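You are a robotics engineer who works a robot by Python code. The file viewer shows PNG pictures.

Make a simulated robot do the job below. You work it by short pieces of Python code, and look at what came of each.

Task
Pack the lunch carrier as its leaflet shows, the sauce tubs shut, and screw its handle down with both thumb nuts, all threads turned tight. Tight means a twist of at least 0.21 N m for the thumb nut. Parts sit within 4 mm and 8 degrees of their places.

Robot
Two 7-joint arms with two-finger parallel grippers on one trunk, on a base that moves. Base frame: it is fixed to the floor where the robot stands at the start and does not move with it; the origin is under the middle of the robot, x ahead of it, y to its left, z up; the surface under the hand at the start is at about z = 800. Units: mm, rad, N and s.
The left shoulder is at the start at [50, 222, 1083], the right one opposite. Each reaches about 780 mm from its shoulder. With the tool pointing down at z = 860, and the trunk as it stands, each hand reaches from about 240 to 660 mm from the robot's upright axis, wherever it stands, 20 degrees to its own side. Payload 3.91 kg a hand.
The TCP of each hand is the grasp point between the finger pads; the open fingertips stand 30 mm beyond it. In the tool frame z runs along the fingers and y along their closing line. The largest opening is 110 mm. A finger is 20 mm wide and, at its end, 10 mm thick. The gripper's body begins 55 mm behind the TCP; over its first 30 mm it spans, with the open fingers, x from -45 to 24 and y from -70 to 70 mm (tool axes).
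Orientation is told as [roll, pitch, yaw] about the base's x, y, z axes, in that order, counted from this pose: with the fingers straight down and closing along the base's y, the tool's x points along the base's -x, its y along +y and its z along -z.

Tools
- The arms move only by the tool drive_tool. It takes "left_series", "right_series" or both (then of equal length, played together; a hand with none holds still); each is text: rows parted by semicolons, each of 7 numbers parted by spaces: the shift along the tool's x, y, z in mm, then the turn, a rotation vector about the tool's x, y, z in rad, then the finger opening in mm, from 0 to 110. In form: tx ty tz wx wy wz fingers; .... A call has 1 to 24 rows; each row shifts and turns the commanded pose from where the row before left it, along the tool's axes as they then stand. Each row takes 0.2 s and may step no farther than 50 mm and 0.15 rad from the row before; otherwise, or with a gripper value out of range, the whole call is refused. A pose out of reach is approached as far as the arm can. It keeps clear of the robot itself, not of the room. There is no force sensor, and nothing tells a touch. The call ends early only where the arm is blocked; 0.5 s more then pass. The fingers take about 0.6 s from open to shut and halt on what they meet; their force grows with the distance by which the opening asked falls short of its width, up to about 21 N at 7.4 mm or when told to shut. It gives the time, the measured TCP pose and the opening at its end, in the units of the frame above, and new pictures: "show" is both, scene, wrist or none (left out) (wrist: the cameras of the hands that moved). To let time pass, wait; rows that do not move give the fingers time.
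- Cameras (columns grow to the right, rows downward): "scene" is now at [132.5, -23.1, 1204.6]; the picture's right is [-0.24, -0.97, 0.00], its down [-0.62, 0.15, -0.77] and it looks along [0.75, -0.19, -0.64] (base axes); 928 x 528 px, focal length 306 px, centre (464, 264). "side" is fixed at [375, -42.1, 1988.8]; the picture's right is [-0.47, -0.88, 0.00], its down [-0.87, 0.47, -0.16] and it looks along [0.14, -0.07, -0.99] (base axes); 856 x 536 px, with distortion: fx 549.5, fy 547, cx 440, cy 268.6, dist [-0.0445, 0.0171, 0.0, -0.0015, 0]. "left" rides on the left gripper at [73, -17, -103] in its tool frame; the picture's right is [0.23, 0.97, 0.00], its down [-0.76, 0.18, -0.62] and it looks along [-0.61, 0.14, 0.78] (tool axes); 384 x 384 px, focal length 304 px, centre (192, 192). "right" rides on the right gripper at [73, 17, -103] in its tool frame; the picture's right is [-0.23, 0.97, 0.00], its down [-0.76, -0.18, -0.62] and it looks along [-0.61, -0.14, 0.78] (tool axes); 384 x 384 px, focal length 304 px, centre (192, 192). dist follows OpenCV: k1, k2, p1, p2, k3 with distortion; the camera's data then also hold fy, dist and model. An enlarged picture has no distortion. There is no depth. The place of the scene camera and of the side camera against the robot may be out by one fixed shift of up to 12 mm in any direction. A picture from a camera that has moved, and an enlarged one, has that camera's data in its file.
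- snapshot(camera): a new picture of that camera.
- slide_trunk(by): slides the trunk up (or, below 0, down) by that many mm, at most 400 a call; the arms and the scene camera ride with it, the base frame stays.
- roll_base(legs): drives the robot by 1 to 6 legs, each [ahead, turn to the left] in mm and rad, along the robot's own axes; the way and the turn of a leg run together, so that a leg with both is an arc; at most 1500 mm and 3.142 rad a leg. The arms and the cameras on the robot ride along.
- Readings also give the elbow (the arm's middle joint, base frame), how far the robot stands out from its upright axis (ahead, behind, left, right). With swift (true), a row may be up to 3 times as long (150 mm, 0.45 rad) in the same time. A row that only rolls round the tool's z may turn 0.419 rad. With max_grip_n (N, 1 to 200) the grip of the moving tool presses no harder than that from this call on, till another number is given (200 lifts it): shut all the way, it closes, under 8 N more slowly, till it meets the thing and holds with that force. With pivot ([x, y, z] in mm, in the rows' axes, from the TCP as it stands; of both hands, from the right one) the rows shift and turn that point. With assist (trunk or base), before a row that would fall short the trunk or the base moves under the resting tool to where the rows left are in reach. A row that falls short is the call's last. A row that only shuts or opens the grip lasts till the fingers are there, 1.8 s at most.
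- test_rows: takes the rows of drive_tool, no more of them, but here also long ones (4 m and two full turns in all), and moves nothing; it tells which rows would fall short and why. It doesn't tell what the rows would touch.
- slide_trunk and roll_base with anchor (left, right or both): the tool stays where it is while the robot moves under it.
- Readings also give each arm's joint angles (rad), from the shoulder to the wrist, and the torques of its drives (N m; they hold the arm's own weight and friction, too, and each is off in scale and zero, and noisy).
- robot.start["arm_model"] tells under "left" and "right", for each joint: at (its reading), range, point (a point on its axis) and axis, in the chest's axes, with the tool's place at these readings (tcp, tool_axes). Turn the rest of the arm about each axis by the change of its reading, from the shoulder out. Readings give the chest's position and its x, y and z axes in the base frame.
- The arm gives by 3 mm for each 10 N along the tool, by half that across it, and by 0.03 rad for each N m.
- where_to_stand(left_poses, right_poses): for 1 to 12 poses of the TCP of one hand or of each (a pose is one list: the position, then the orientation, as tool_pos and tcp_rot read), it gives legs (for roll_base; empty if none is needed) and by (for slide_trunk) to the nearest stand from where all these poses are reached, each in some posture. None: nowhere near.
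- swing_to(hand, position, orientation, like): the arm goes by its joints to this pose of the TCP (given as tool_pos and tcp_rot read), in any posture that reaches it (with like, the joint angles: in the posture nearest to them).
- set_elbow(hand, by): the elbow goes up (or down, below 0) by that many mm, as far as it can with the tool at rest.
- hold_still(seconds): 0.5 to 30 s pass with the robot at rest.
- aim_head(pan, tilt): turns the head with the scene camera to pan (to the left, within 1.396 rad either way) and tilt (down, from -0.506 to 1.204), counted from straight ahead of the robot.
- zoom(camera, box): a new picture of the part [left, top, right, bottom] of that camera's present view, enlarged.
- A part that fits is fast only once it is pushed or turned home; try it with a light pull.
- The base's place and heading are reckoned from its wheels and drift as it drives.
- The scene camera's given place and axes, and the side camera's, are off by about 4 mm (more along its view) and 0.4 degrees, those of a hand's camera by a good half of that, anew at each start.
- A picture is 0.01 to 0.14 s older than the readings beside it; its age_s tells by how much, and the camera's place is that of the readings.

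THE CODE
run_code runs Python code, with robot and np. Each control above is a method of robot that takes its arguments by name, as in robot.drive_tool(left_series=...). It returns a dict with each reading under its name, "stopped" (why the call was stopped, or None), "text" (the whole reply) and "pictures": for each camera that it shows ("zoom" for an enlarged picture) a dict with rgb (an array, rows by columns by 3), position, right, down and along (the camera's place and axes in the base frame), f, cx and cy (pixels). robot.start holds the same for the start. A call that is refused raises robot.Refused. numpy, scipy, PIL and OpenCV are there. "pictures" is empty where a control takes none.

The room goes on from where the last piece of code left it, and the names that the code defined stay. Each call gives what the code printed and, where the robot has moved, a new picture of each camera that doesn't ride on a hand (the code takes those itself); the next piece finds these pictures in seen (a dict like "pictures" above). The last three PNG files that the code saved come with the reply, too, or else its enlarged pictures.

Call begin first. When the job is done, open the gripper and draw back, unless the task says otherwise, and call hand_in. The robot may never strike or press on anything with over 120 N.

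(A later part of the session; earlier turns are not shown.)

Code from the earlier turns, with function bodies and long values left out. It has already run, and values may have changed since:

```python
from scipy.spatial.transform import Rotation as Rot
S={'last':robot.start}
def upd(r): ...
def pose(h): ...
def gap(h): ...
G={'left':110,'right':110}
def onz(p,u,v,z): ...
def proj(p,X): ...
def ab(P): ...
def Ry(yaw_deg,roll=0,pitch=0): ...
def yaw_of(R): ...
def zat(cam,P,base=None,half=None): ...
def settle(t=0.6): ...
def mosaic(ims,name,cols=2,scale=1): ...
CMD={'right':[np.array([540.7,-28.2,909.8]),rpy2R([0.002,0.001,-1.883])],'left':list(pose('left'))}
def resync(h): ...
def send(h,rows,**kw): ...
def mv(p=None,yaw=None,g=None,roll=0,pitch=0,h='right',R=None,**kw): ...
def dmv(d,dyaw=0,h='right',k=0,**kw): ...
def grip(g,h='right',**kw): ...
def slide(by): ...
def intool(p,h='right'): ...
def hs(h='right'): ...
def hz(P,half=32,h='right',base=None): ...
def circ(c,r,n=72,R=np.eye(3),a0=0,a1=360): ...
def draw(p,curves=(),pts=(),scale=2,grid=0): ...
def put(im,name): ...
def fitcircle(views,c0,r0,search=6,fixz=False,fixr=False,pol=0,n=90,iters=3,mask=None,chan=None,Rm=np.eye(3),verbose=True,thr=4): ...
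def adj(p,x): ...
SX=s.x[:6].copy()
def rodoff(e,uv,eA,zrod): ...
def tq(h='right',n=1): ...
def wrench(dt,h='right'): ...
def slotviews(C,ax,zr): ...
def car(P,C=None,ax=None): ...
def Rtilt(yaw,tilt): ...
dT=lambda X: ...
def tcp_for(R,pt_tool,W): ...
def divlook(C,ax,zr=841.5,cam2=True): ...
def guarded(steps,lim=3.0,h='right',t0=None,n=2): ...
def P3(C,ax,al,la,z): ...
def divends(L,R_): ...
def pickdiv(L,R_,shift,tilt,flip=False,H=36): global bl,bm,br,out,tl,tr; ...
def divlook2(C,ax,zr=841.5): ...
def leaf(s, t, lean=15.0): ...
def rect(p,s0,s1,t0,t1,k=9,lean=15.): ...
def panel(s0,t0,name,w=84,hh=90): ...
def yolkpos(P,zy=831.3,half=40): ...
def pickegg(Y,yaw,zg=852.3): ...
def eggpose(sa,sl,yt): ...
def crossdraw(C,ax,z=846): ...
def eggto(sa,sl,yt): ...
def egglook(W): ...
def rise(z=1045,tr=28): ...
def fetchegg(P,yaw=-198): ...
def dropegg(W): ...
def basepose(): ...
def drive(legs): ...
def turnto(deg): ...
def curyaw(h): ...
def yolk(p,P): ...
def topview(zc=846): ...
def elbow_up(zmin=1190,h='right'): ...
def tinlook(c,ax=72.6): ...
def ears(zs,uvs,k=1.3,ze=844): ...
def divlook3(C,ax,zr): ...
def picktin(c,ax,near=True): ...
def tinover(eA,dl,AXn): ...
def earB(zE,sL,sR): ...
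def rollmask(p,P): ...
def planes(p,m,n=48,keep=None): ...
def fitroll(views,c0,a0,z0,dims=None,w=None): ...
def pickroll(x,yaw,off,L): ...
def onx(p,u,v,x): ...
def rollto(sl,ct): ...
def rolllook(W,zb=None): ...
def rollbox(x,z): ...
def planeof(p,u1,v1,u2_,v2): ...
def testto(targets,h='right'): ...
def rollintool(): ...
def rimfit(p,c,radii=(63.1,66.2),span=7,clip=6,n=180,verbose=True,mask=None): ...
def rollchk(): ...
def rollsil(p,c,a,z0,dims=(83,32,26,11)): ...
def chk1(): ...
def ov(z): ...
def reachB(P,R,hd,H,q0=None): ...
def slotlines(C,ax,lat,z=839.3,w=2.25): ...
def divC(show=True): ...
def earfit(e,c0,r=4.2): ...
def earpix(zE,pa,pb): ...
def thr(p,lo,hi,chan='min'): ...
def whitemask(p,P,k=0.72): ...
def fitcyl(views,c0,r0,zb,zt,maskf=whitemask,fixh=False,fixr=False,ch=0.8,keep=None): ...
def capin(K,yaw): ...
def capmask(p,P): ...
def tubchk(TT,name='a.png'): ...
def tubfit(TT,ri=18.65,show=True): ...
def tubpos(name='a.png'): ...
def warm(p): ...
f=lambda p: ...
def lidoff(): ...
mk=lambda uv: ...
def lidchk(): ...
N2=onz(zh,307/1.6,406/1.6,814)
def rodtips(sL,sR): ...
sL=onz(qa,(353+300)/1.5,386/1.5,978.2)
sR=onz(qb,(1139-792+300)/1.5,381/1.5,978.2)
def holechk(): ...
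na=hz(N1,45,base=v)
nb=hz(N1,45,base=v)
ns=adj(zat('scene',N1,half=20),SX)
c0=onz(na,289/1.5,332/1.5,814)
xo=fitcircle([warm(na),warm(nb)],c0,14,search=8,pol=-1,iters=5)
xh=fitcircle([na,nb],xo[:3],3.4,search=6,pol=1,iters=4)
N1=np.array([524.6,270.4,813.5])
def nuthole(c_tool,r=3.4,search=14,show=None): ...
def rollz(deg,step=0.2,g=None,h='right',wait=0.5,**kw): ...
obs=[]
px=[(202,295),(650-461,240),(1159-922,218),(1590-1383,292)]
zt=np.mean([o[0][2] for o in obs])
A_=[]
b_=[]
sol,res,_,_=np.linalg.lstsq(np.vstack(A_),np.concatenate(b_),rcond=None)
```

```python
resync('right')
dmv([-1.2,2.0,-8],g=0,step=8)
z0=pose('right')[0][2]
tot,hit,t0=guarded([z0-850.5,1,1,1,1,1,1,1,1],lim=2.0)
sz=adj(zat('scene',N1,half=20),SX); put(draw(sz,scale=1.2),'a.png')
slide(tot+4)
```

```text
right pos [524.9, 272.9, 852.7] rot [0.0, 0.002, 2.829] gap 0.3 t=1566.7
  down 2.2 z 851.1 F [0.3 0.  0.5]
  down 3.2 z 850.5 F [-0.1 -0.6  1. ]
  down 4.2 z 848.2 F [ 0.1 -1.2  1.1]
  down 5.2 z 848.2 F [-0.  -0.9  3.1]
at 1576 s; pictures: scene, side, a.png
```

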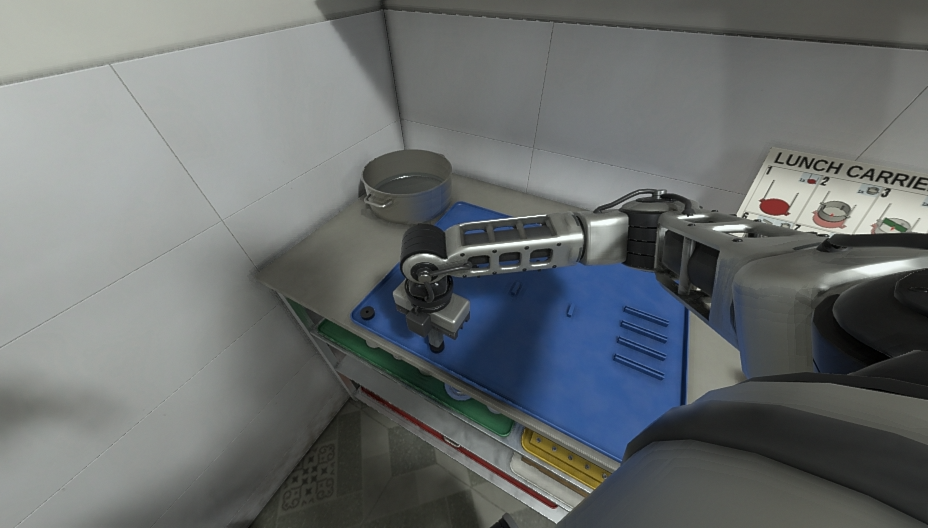

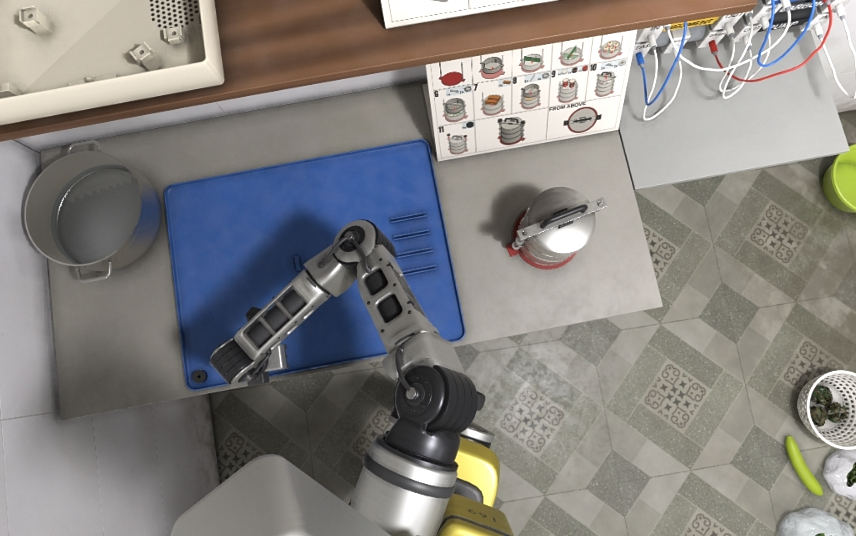

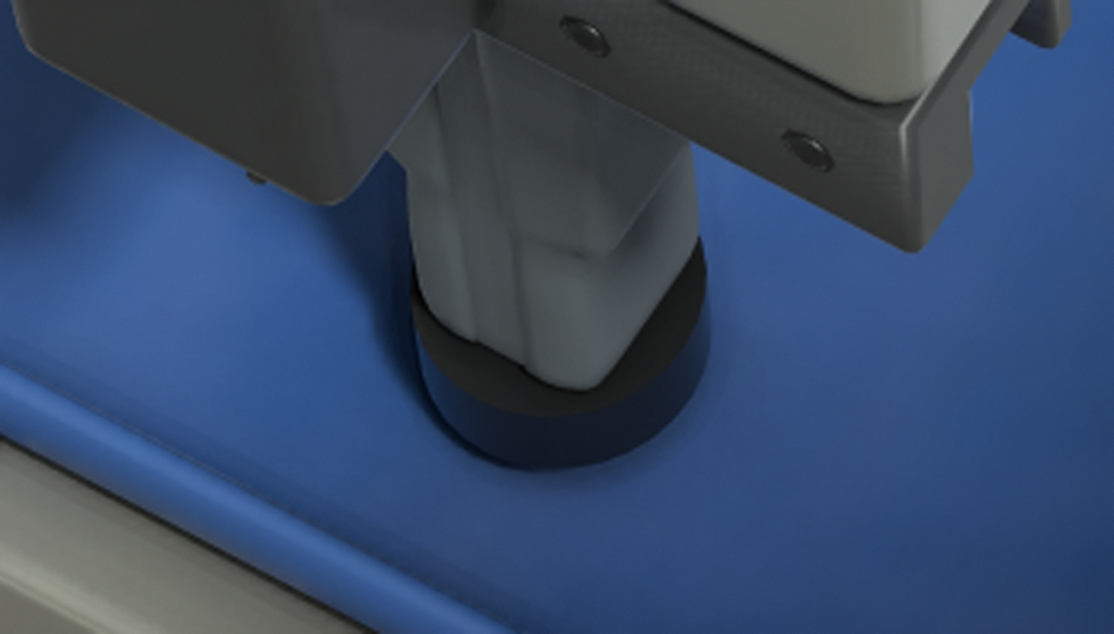

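```python
AXT=np.array([-0.4,-0.3,0])   # roll axis as the hand camera sees it
def nuttop(c_tool,show=None,span=5):
    v=hs(); z=intool(hz(v['P']+v['R']@c_tool,40,base=v))
    a=z['rgb'].astype(np.float32).mean(2); q=dict(z); q['rgb']=np.dstack([np.log(a+6)*50]*3)
    c=rimfit(q,c_tool,radii=(3.32,14.0),span=span,verbose=False,clip=6)
    if show: put(draw(z,[circ(c,3.32),circ(c,14)],scale=2),show)
    return c,z,v
grip(40)
for i in range(4):
    zt=pose('right')[0][2]-817; c,z,v=nuttop(np.array([0,0,zt]),'a.png'); d=v['R']@((c-AXT)*[1,1,0]); print(c,d)
    if abs(c[0]-AXT[0])<0.3 and abs(c[1]-AXT[1])<0.8: break
    dmv(0.75*d*[1,1,0],step=5,quiet=True)
z0=pose('right')[0][2]; slide(836.6-z0)
c,z,v=nuttop(np.array([0,0,v['P'][2]-817+836.6-z0]),'a.png'); print(c,v['P'])
```

```text
gap 39.8
[-0.9 -0.3 40.2] [-0.5  0.2 -0. ]
[-0.9 -0.3 40.2] [-0.5  0.2 -0. ]
[-0.9 -0.3 40.2] [-0.5  0.2 -0. ]
[-0.4 -0.9 40.9] [0.2 0.6 0. ]
[-0.2 -1.1 19. ] [523.9 271.1 835.8]
at 1581 s; pictures: scene, side, a.png
```

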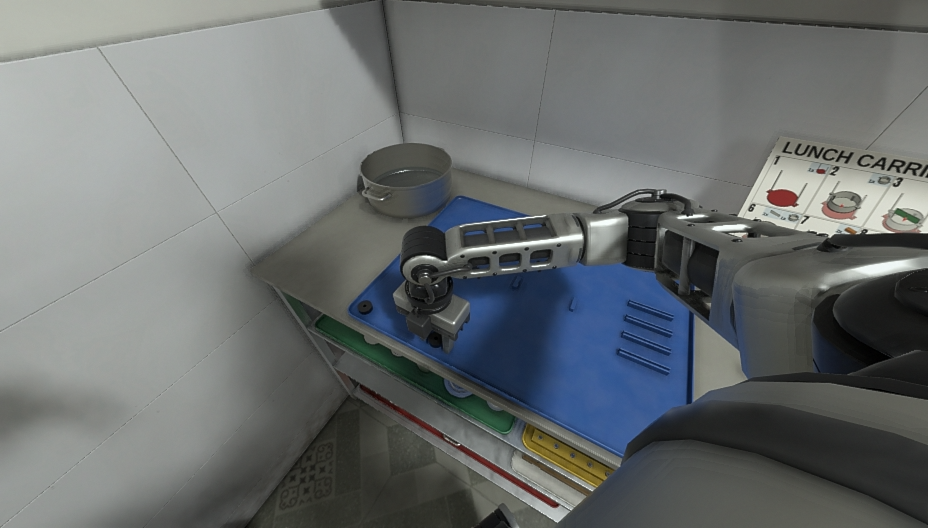

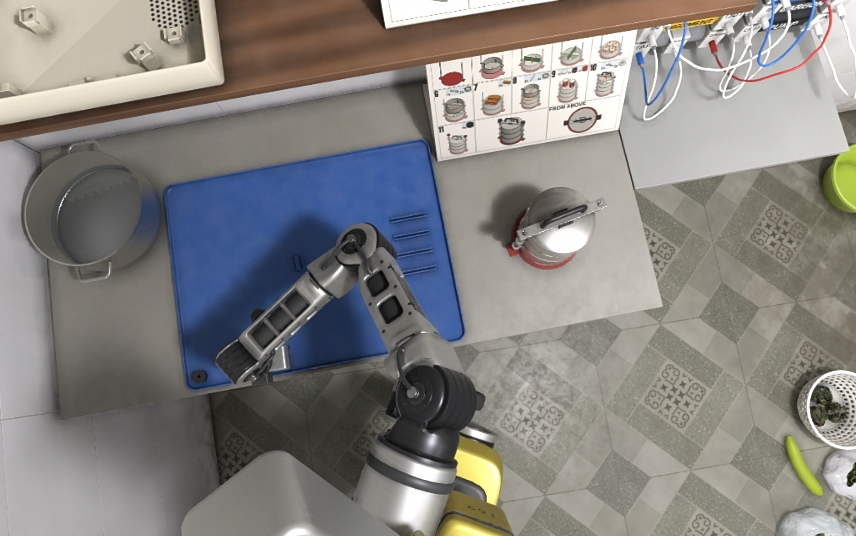

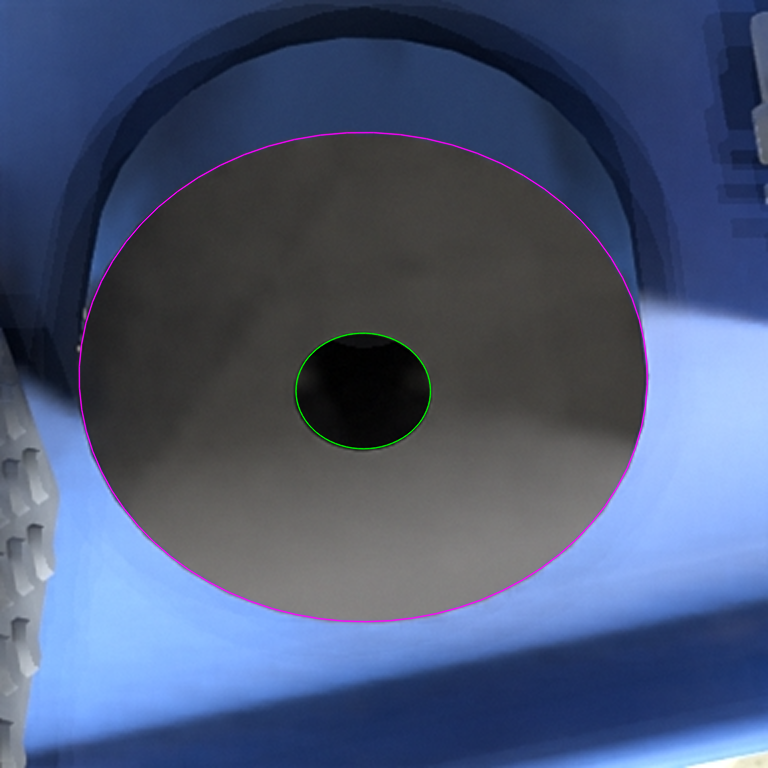

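```python
grip(32,max_grip_n=200); grip(0)
slide(20)
p=CMD['right'][0]; mv([p[0]+20,p[1]-20,1000],step=25,quiet=True)
mv([600,217,1085],-63,step=25,astep=0.13); elbow_up()
c,z,v=nuttop(np.array([0,0,19.0]),'a.png'); print(c)
x=fitcircle([z],c,14,search=4,fixz=True); 
sz=adj(zat('scene',v['P']-[0,0,28],half=25),SX); put(draw(sz,scale=1.3),'b.png')
```

```text
gap 32.0
gap 26.9
right pos [599.2, 216.7, 1086.1] rot [-0.002, 0.001, -1.103] gap 26.9 t=1591.7
[-0.3 -0.2 19. ]
circle [-0.41, -0.18, 19.0, 14.07] n [81] med res 0.22
at 1592 s; pictures: scene, side, a.png, b.png
```

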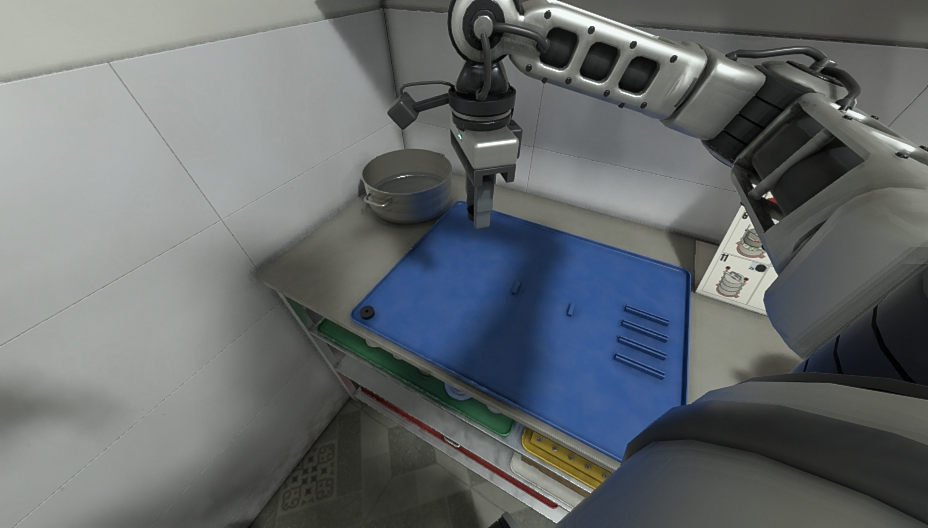

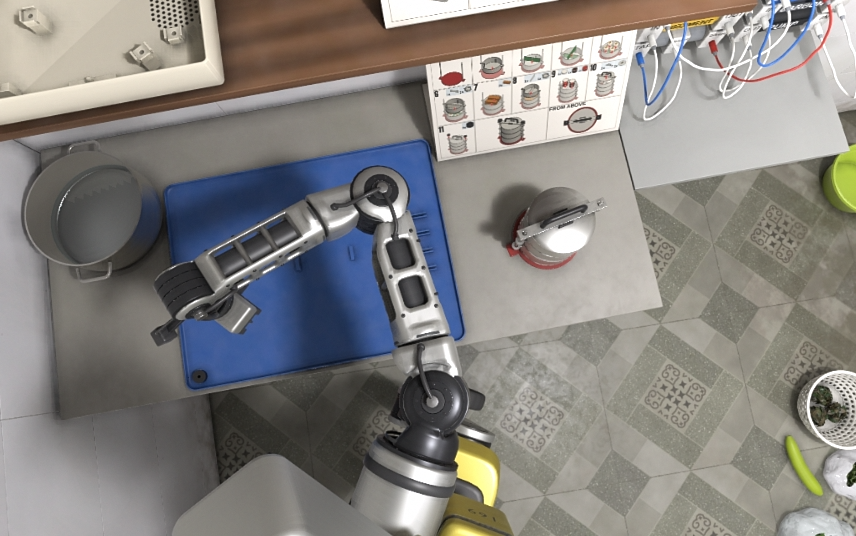

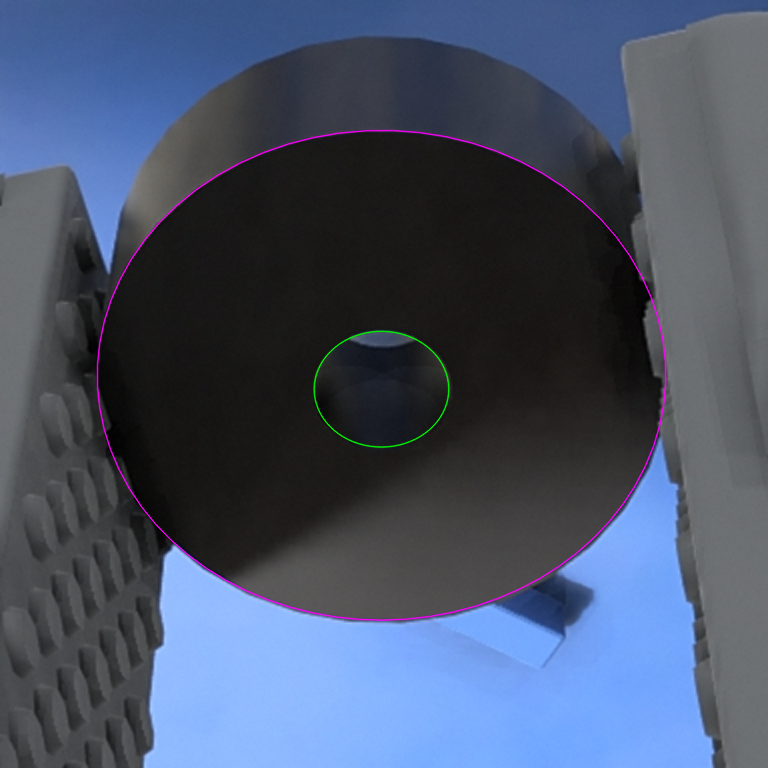

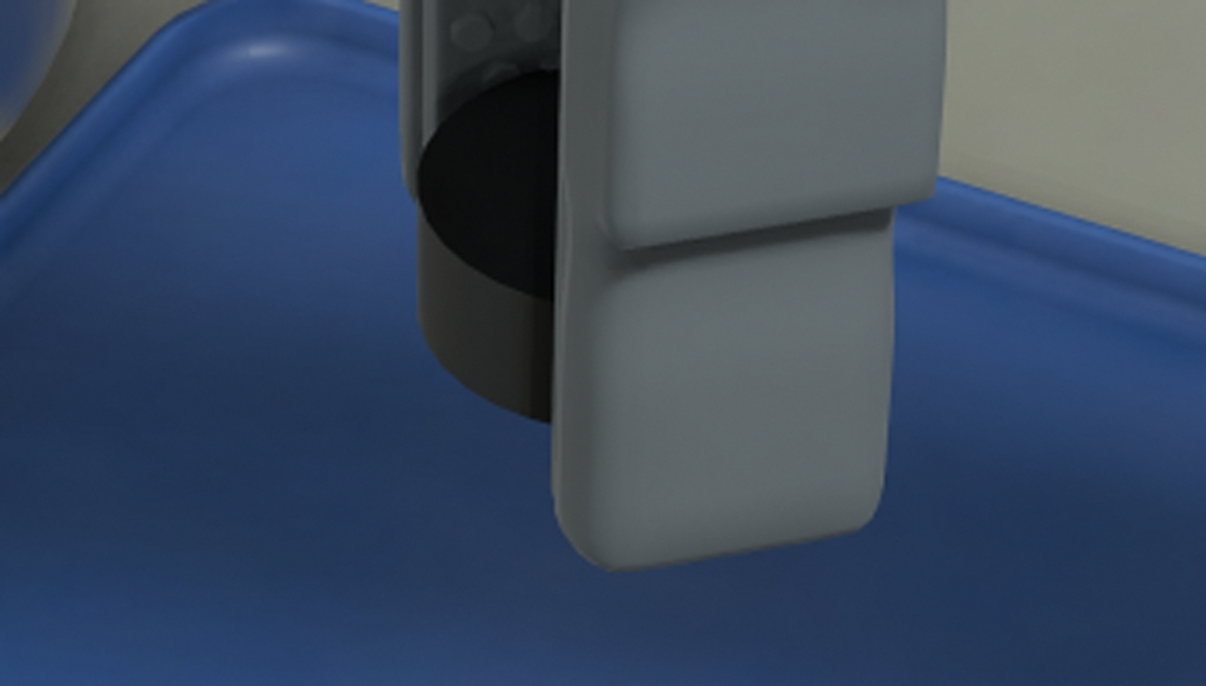

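```python
for dz in (8,9,10,11,12,13,15):
    print(dz,(proj(z,circ(c+[0,0,dz],14))[:,1].min()*2).round(1),(proj(z,circ(c+[0,0,dz],3.32))[:,1].max()*2).round(1))
rollz(-55,step=0.25)
v=hs(); sz=adj(zat('scene',v['P']-[0,0,28],half=25),SX); z2=adj(zat('scene',N2,half=20),SX)
mosaic([sz['rgb'][:,150:778],z2['rgb'][:,150:778]],'b.png',2,scale=1.4)
```

```text
8 55.5 364.2
9 46.6 354.4
10 37.7 344.6
11 29.0 334.9
12 20.4 325.3
13 11.8 315.8
15 -5.0 297.2
at 1593 s; pictures: scene, side, b.png
```

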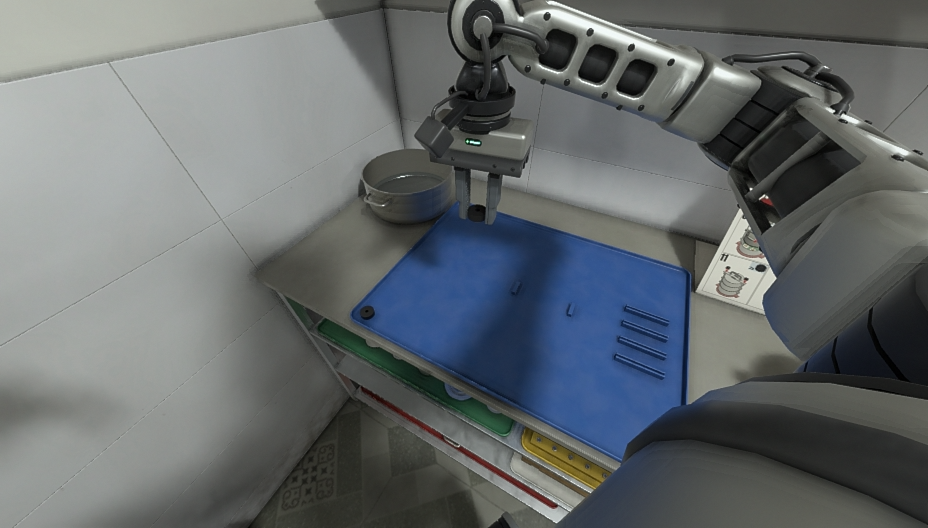

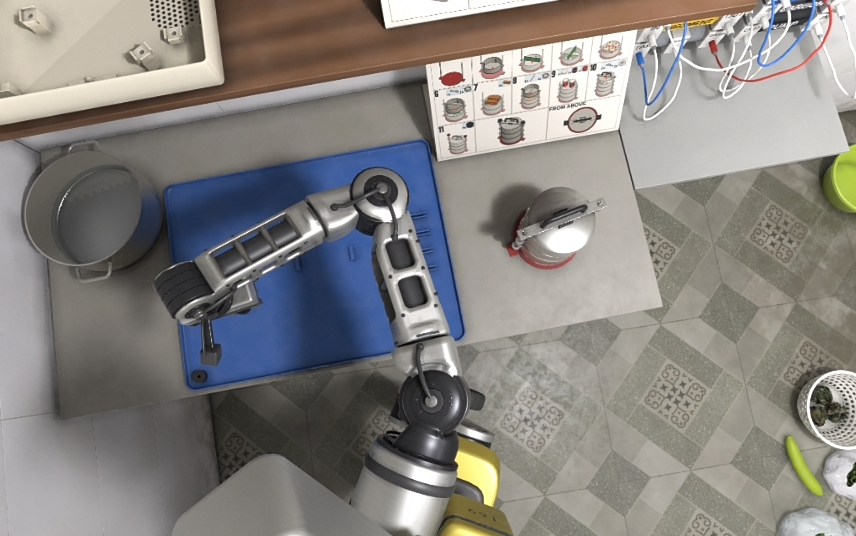

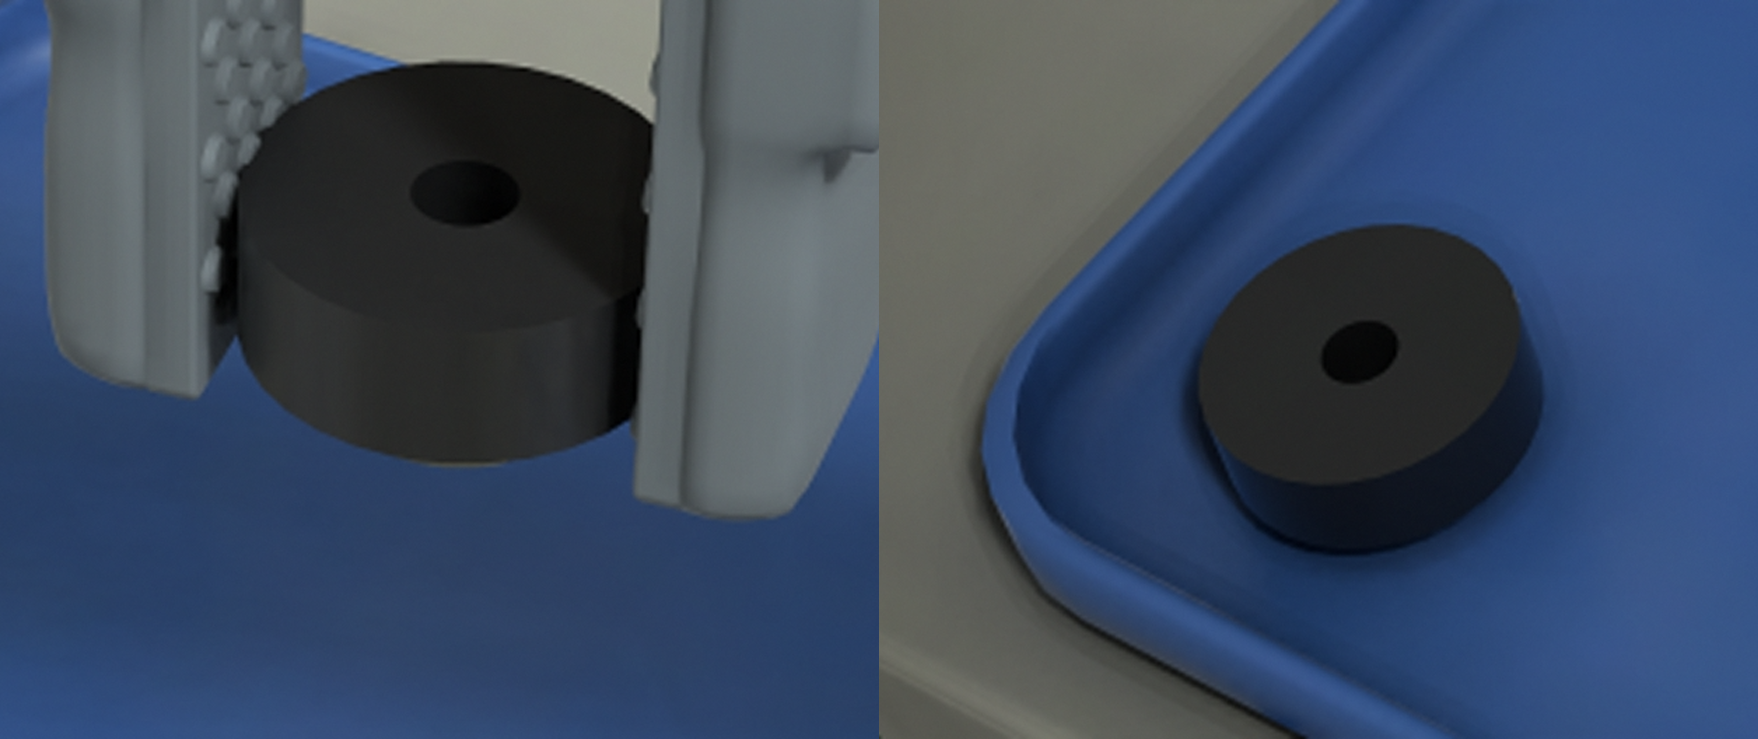

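```python
nc=np.array([-0.33,-0.2,19.0]); nb=nc+[0,0,15]
rollz(55,step=0.25); turnto(0)
r=upd(robot.aim_head(pan=-0.6,tilt=0.72)); settle(0.5); resync('right')
slide(-5)
qa,qb=rodtips(sL,sR)
print(S['last']['chest position'],S['last']['trunk travel left (down, up)'])
```

```text
base [137.4 117.1   0. ] -0.06 right pos [543.0, -125.3, 1086.4] rot [0.001, 0.004, -1.856] gap 26.9 t=1598.1 [365.0, -341.4, 1200.1]
[136.6, 118.7, 1203.2] [-445.0, 37.0]
at 1601 s; pictures: scene, side, a.png
```

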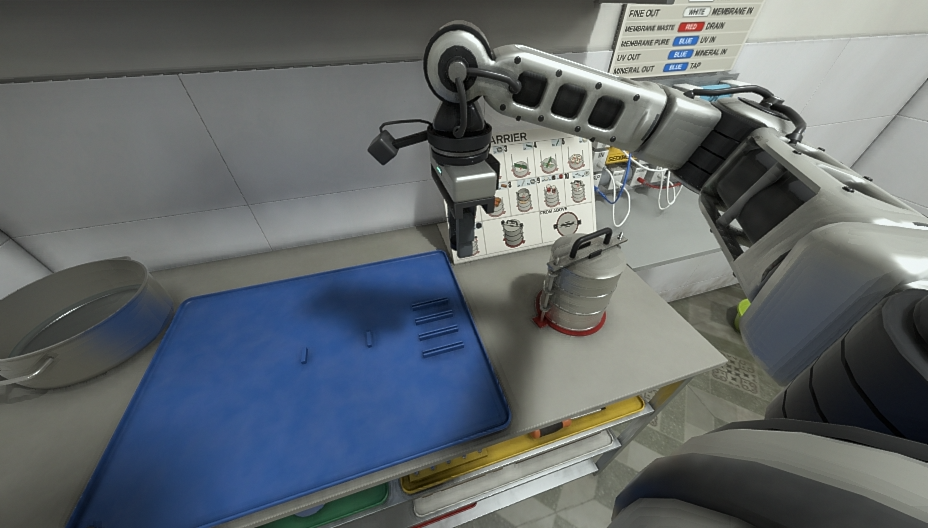

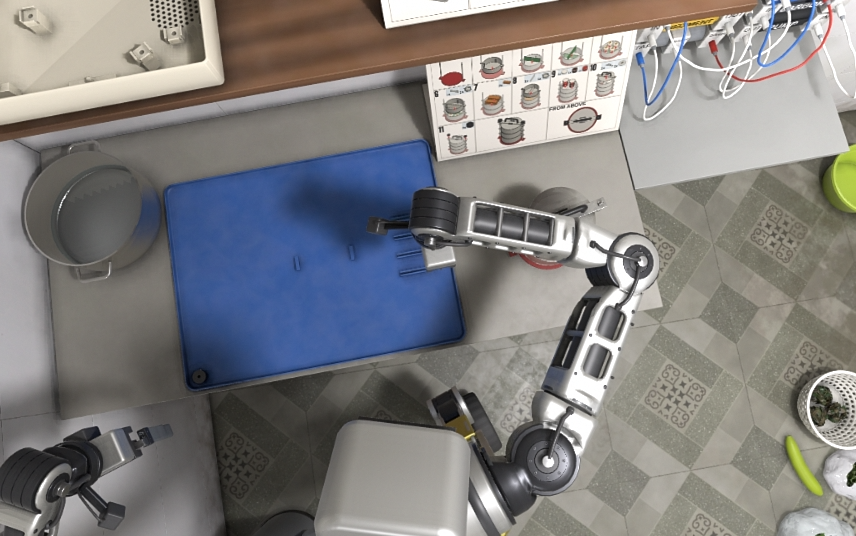

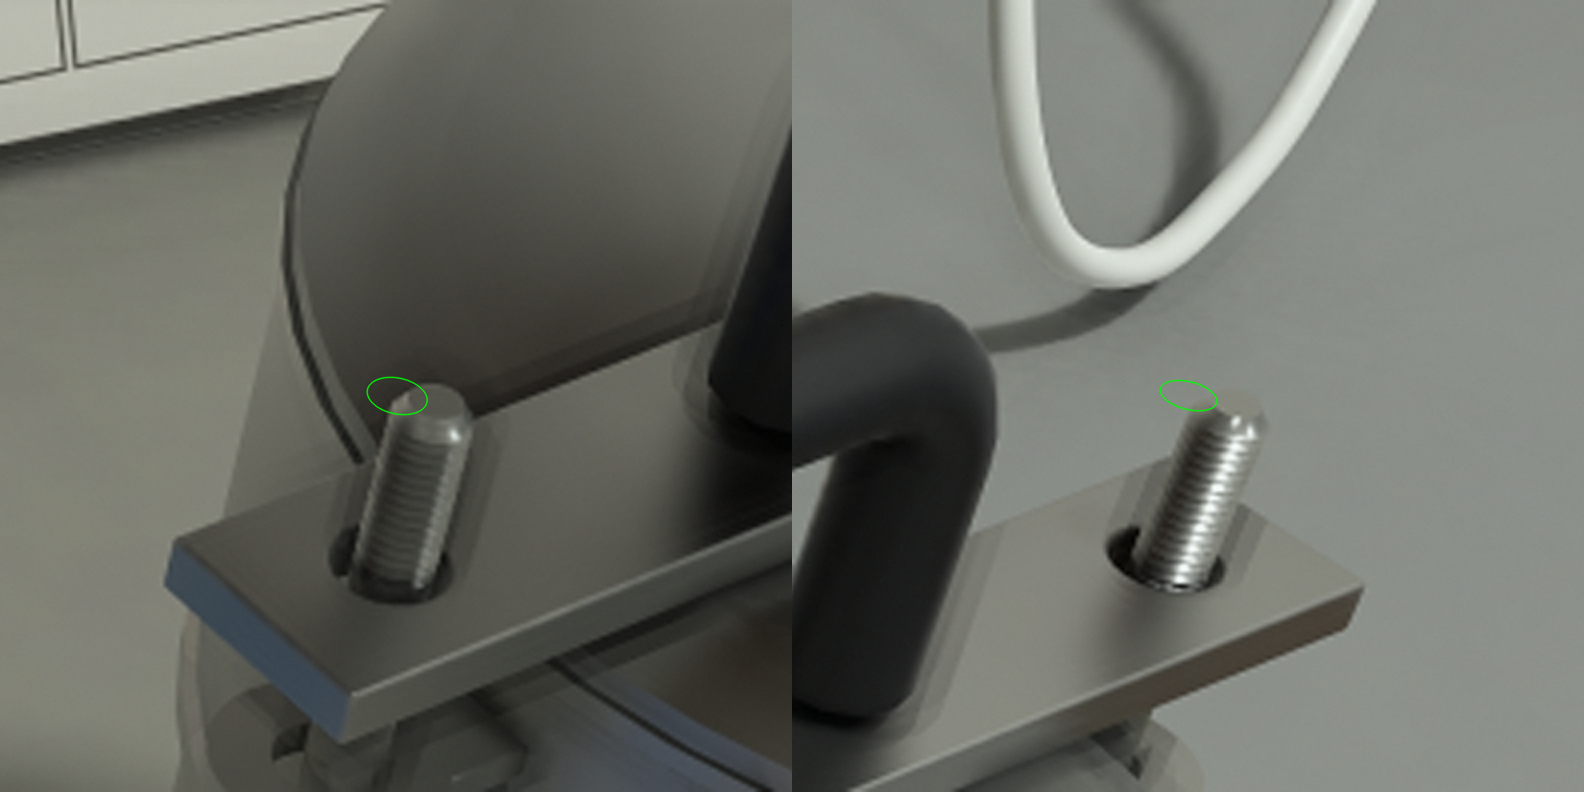

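```python
sL=onz(qa,(436+300)/1.5,401/1.5,978.2); sR=onz(qb,(1236-792+300)/1.5,404/1.5,978.2); AX=np.degrees(np.arctan2(*(sL-sR)[1::-1])); print(sL,sR,np.linalg.norm(sL-sR),AX)
RL=sL+[0.9,0.3,0]; RR=sR+[0.9,0.3,0]
T=tcp_for(Ry(-96),nc,RL+[0,0,62]); mv([T[0],T[1],1080],-96,step=25,quiet=True); mv(T,-96,step=12); resync('right')
def q7(): return S['last']['right_joint angles'][6]
def t7(n=4): return np.mean([settle(0.5)['right_joint torques'][6] for i in range(n)])
def tiplook(Rod):
    v=hs(); z=hz(Rod,32,base=v); W=z['P']+z['R']@nb; return z,W
ims=[]; zsv=[]
for dg in (-75,90,90,100):
    rollz(dg,step=0.2); z,W=tiplook(RL); zsv.append((z,W)); ims.append(draw(z,[circ([W[0],W[1],978.2],2.1)],scale=1.2))
    print(round(yaw_of(z['R']),1),np.round(S['last']['right_joint angles'],2).tolist(),W,[settle(0.5)['right_joint torques'][6] for i in range(5)])
mosaic(ims,'a.png',4)
```

```text
[ 500.8 -297.2  978.2] [ 483.8 -456.   978.2] 159.68642338354707 83.89739241147133
right pos [501.5, -297.4, 1060.9] rot [-0.004, 0.005, -1.674] gap 26.9 t=1605.2
-21.0 [1.32, 1.46, -1.16, 1.9, -1.54, 1.74, -2.34] [ 504.  -297.3 1023. ] [-0.25, -0.23, -0.21, -0.25, -0.23]
-110.8 [1.27, 1.46, -1.11, 1.91, -1.55, 1.73, -0.77] [ 502.8 -296.  1025. ] [-0.24, -0.25, -0.23, -0.21, -0.24]
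159.1 [1.23, 1.46, -1.06, 1.91, -1.55, 1.74, 0.8] [ 501.5 -295.7 1024.5] [-0.25, -0.21, -0.22, -0.24, -0.24]
59.2 [1.18, 1.46, -1.01, 1.9, -1.56, 1.74, 2.54] [ 503.9 -297.1 1024.7] [-0.25, -0.26, -0.26, -0.21, -0.26]
at 1626 s; pictures: scene, side, a.png
```

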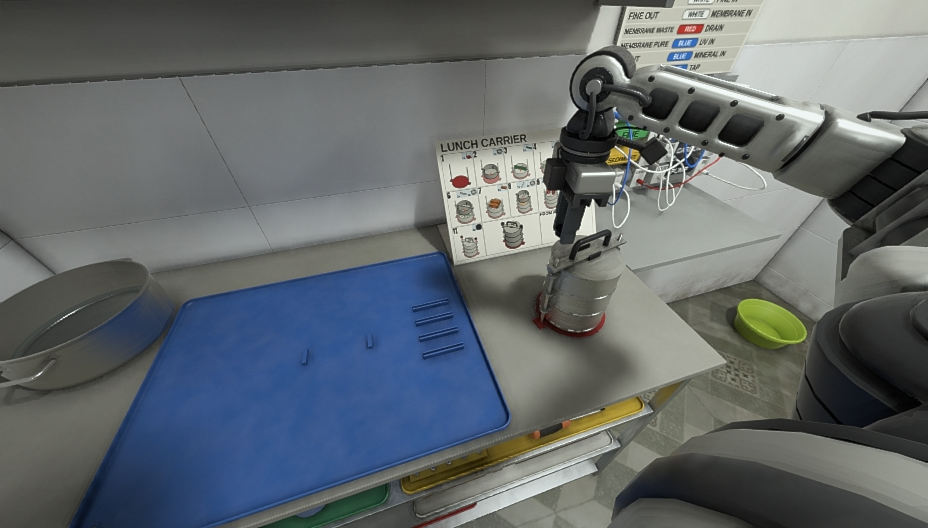

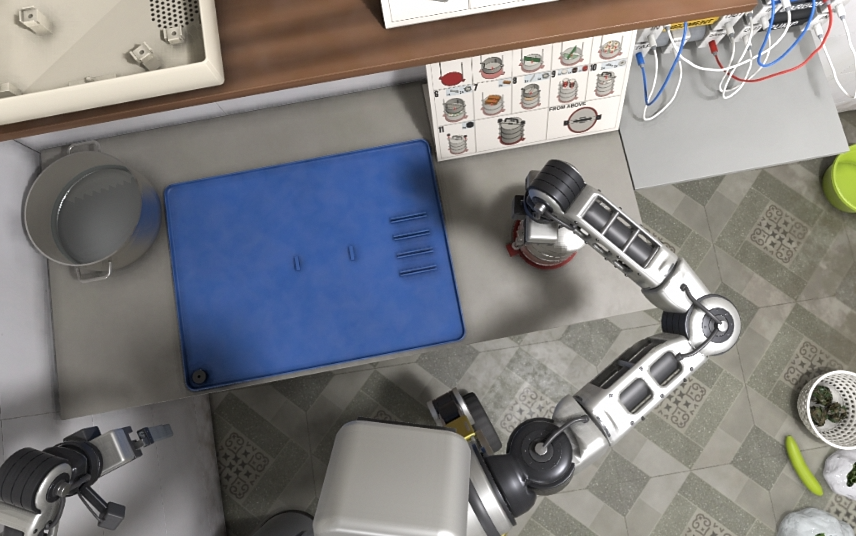

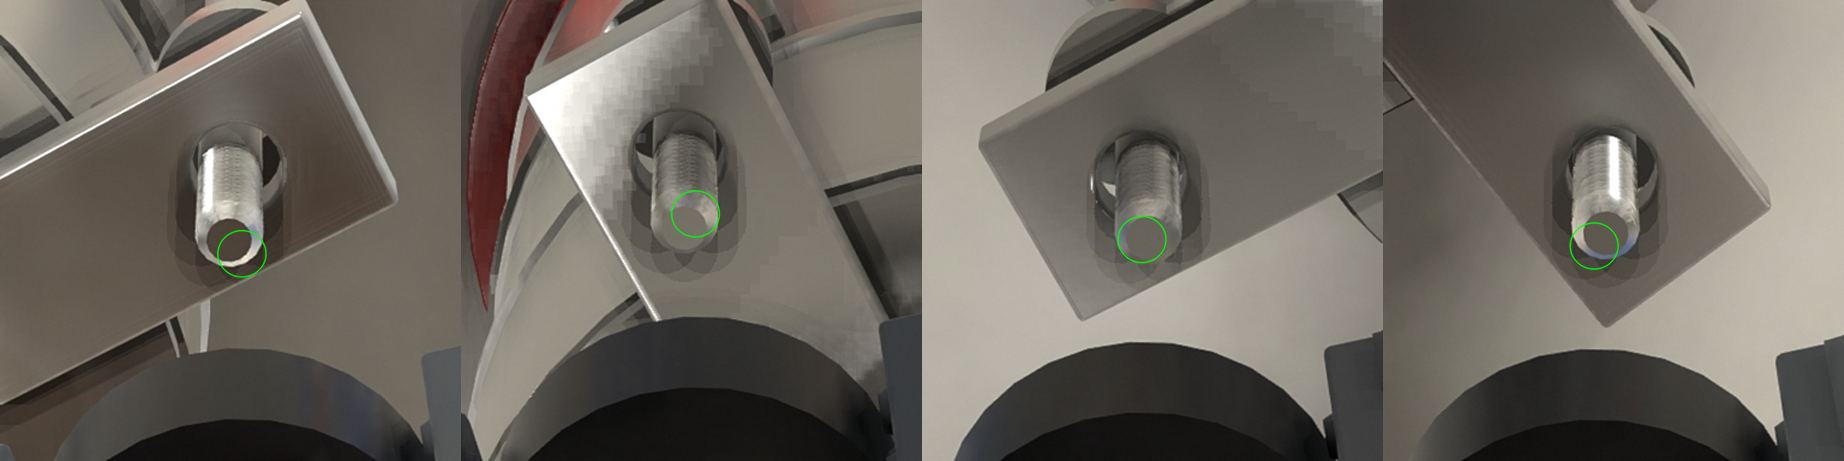

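```python
T70=-0.235
px=[(229,240),(223,224),(226,237),(220,234)]
for (z,W),p_ in zip(zsv,px):
    X_=onz(z,p_[0]/1.2,p_[1]/1.2,978.2); print(round(yaw_of(z['R'])),X_,(X_-W)[:2],np.round(z['R'].T@(X_-W),2)[:2],np.round(Rot.from_matrix(Ry(yaw_of(z['R'])).T@z['R']).as_rotvec(),4).tolist(),(z['R'][:2,2]*1000).round(1))
```

```text
-21 [ 502.3 -297.5  978.2] [-1.7 -0.2] [ 1.4 -0.7] [0.0023, 0.0012, -0.0] [-2.  -1.7]
-111 [ 501.5 -296.1  978.2] [-1.3 -0.2] [-0.7 -1.4] [-0.0049, 0.0005, 0.0] [ 4.7 -1.3]
159 [ 501.4 -296.3  978.2] [-0.1 -0.6] [0.2 0.5] [-0.0017, -0.0021, -0.0] [-2.6 -0.9]
59 [ 502.6 -297.3  978.2] [-1.3 -0.3] [1. 1.] [-0.0007, -0.002, -0.0] [0.4 2.1]
at 1626 s; pictures: none, as the robot has not moved
```

```python
import inspect
print(pose('right')); print(gap('right'), q7()); print(RL, RR, nc, nb, G)
```

```text
(array([ 503.3, -296.9, 1058.6]), array([[-0.5, -0.9, -0. ],
       [-0.9,  0.5,  0. ],
       [-0. ,  0. , -1. ]]))
26.9 2.541
[ 501.7 -296.9  978.2] [ 484.7 -455.7  978.2] [-0.3 -0.2 19. ] [-0.3 -0.2 34. ] {'left': 110, 'right': 0}
at 1626 s; pictures: none, as the robot has not moved
```

```python
r=rollz(-280,step=0.3)
print(pose('right')[0], yaw_of(pose('right')[1]), q7(), gap('right'))
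z,W=tiplook(RL)
print(W)
put(draw(z,[circ(RL,3.0),circ([W[0],W[1],978.2],3.0)],scale=2),'a.png')
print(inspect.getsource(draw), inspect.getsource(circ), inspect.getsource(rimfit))
```

```text
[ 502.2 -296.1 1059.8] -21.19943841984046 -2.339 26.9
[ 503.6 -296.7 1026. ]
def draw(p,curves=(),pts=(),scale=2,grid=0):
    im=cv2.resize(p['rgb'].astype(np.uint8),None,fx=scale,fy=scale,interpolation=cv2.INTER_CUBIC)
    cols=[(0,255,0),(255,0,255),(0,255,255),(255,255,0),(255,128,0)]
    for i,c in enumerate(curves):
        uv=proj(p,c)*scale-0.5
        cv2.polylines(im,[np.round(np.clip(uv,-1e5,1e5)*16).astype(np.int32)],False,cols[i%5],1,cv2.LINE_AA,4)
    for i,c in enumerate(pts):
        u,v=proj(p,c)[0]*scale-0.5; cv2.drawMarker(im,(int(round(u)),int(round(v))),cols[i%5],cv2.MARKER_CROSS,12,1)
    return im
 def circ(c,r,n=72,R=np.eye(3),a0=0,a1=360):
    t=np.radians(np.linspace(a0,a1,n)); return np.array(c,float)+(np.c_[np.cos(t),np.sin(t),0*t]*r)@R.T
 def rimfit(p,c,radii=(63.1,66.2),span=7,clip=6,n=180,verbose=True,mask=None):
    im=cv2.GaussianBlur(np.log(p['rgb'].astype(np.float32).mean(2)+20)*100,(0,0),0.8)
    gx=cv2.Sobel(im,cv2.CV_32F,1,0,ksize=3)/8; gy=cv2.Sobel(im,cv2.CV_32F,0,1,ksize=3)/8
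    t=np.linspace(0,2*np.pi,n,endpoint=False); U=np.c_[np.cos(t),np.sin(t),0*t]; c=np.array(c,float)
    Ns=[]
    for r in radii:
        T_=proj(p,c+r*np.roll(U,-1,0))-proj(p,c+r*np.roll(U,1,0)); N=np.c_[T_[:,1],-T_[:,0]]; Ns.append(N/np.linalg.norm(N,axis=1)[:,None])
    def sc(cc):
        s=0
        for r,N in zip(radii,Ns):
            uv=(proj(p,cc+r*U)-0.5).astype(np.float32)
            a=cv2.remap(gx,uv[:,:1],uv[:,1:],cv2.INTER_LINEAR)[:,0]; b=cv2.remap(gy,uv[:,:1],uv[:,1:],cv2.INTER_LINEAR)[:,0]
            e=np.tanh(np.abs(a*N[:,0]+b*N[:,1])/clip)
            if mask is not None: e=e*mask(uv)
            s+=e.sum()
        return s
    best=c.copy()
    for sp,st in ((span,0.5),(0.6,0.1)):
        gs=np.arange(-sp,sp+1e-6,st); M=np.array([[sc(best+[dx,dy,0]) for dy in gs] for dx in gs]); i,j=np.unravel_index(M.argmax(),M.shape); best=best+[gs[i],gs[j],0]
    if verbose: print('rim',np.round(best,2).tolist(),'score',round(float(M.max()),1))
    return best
at 1631 s; pictures: scene, side, a.png
```

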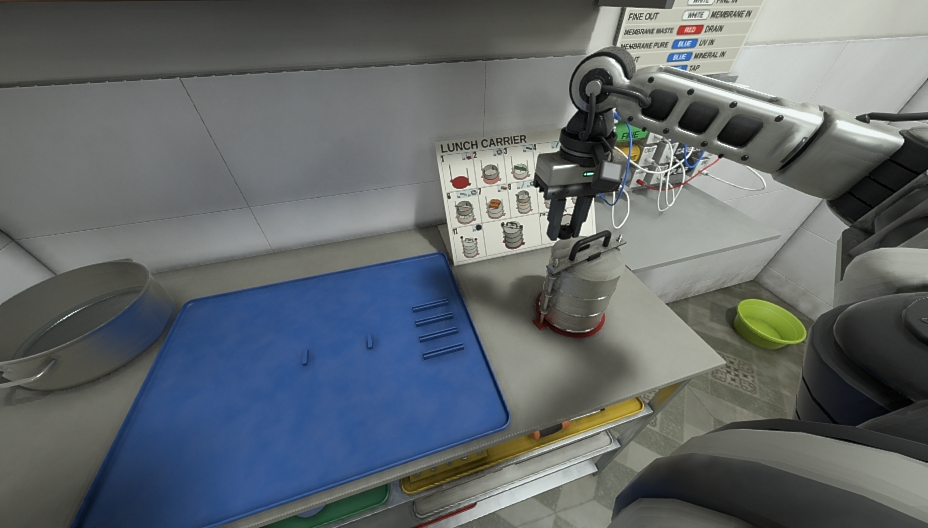

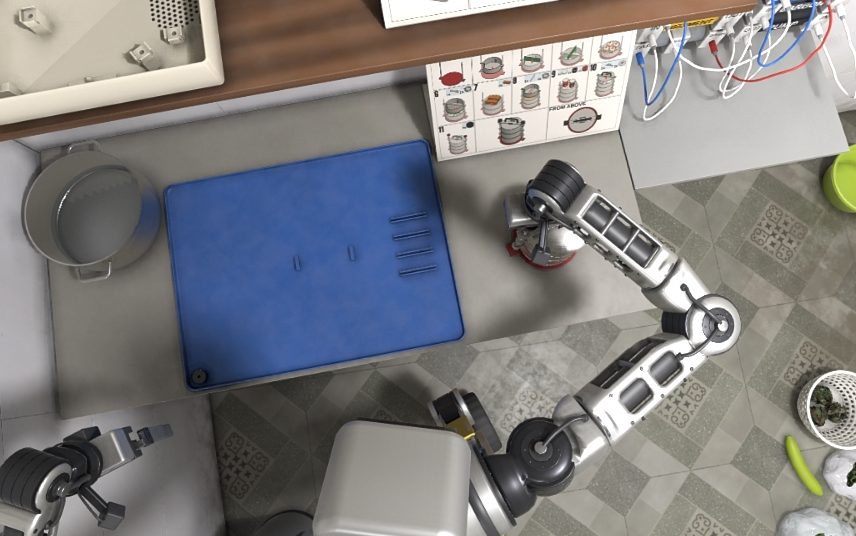

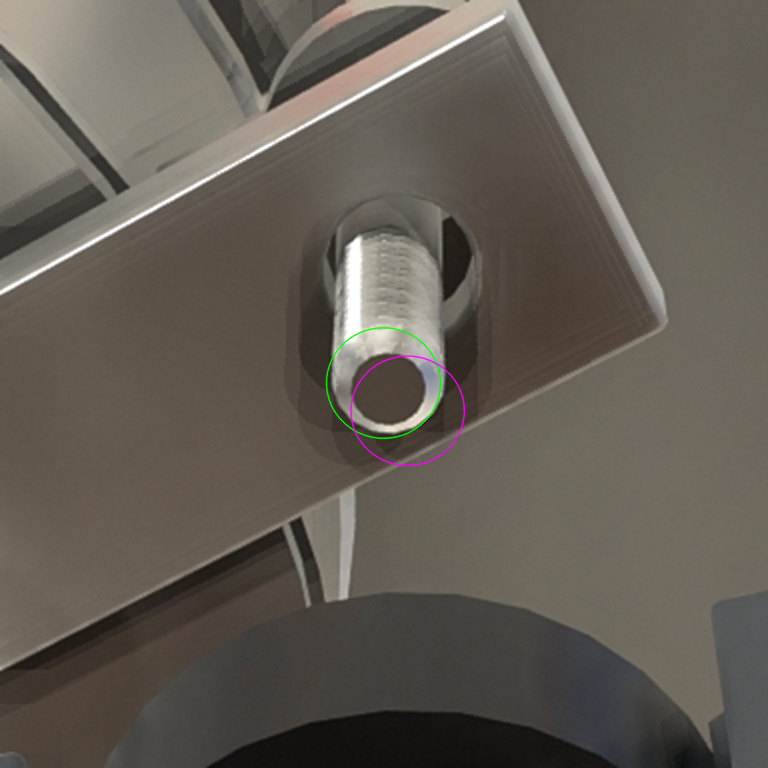

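```python
T=onz(z,388.5/2,388/2,978.2); print(T, T-W)
d=(T-W); d[2]=0
dmv(d*0.85); settle(0.5)
slide(-10)
z,W=tiplook(RL)
print(W, pose('right')[0])
put(draw(z,[circ([W[0],W[1],978.2],2.0)],scale=2),'a.png')
```

```text
[ 502.  -296.9  978.2] [ -1.6  -0.1 -47.8]
right pos [501.0, -296.6, 1058.9] rot [0.002, -0.002, -0.37] gap 26.9 t=1631.6
[ 502.4 -297.  1016.8] [ 502.1 -296.3 1050.5]
at 1633 s; pictures: scene, side, a.png
```

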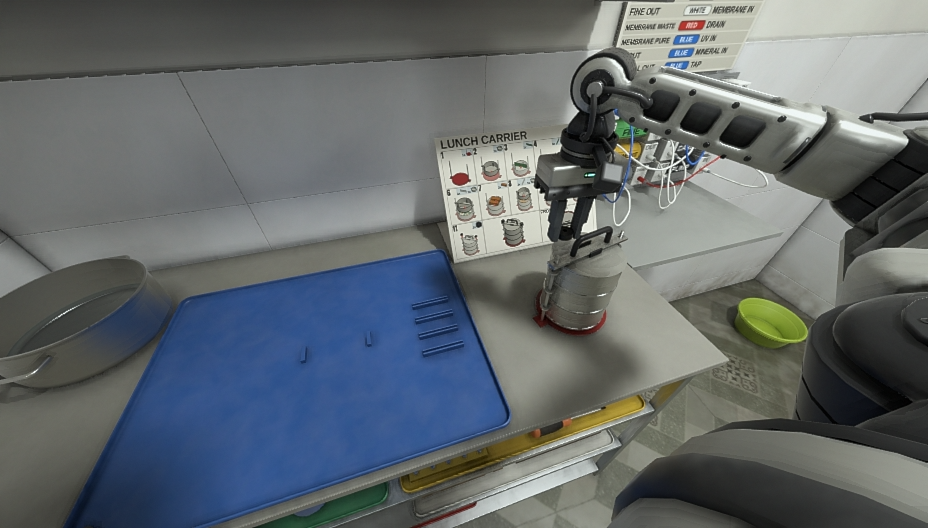

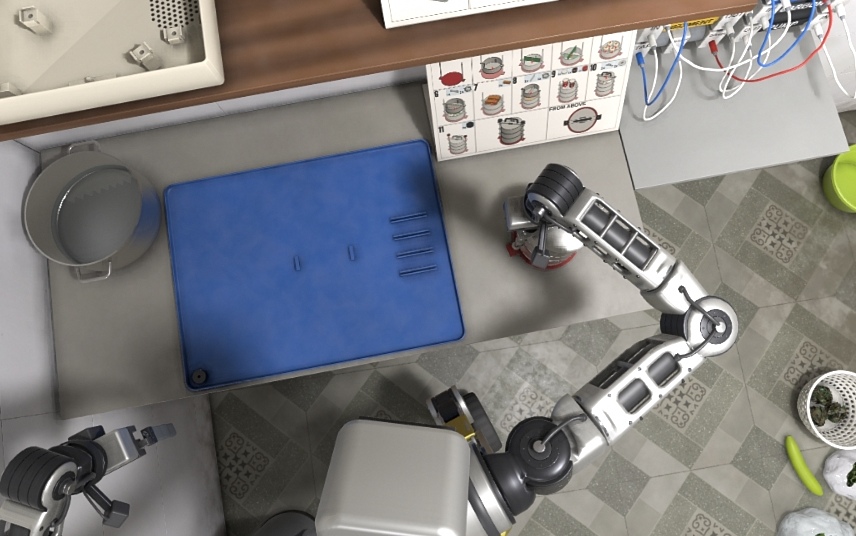

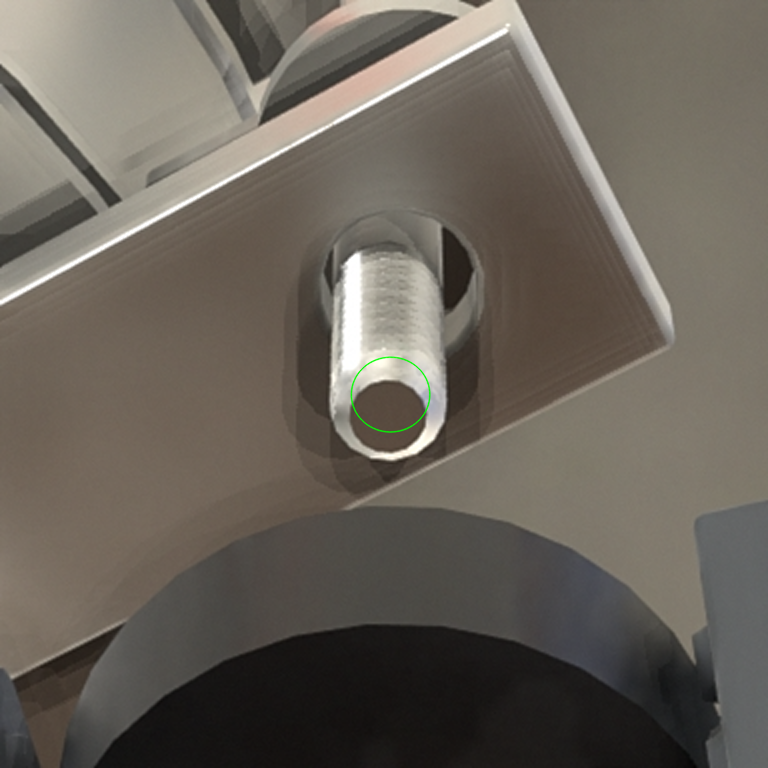

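```python
print(CMD['right'][0])
def tipfit(z,c0,span=2.5):
    return rimfit(z,c0,radii=(2.0,),span=span,verbose=False,clip=10,n=90)
for i in range(3):
    settle(0.5)
    z,W=tiplook(RL)
    zt=978.2+(z['P'][2]-CMD['right'][0][2])
    c=tipfit(z,[502.3,-297.3,zt])
    print(np.round(z['P'],2).tolist(), np.round(c-W,2).tolist())
put(draw(z,[circ(c,2.0),circ([W[0],W[1],zt],2.0)],scale=2),'a.png')
```

```text
[ 500.2 -297.5 1051.1]
[502.0, -296.73, 1050.81] [1.04, -0.79, -38.9]
[502.01, -296.73, 1050.82] [1.03, -0.79, -38.9]
[502.01, -296.73, 1050.82] [1.03, -0.79, -38.9]
at 1635 s; pictures: scene, side, a.png
```

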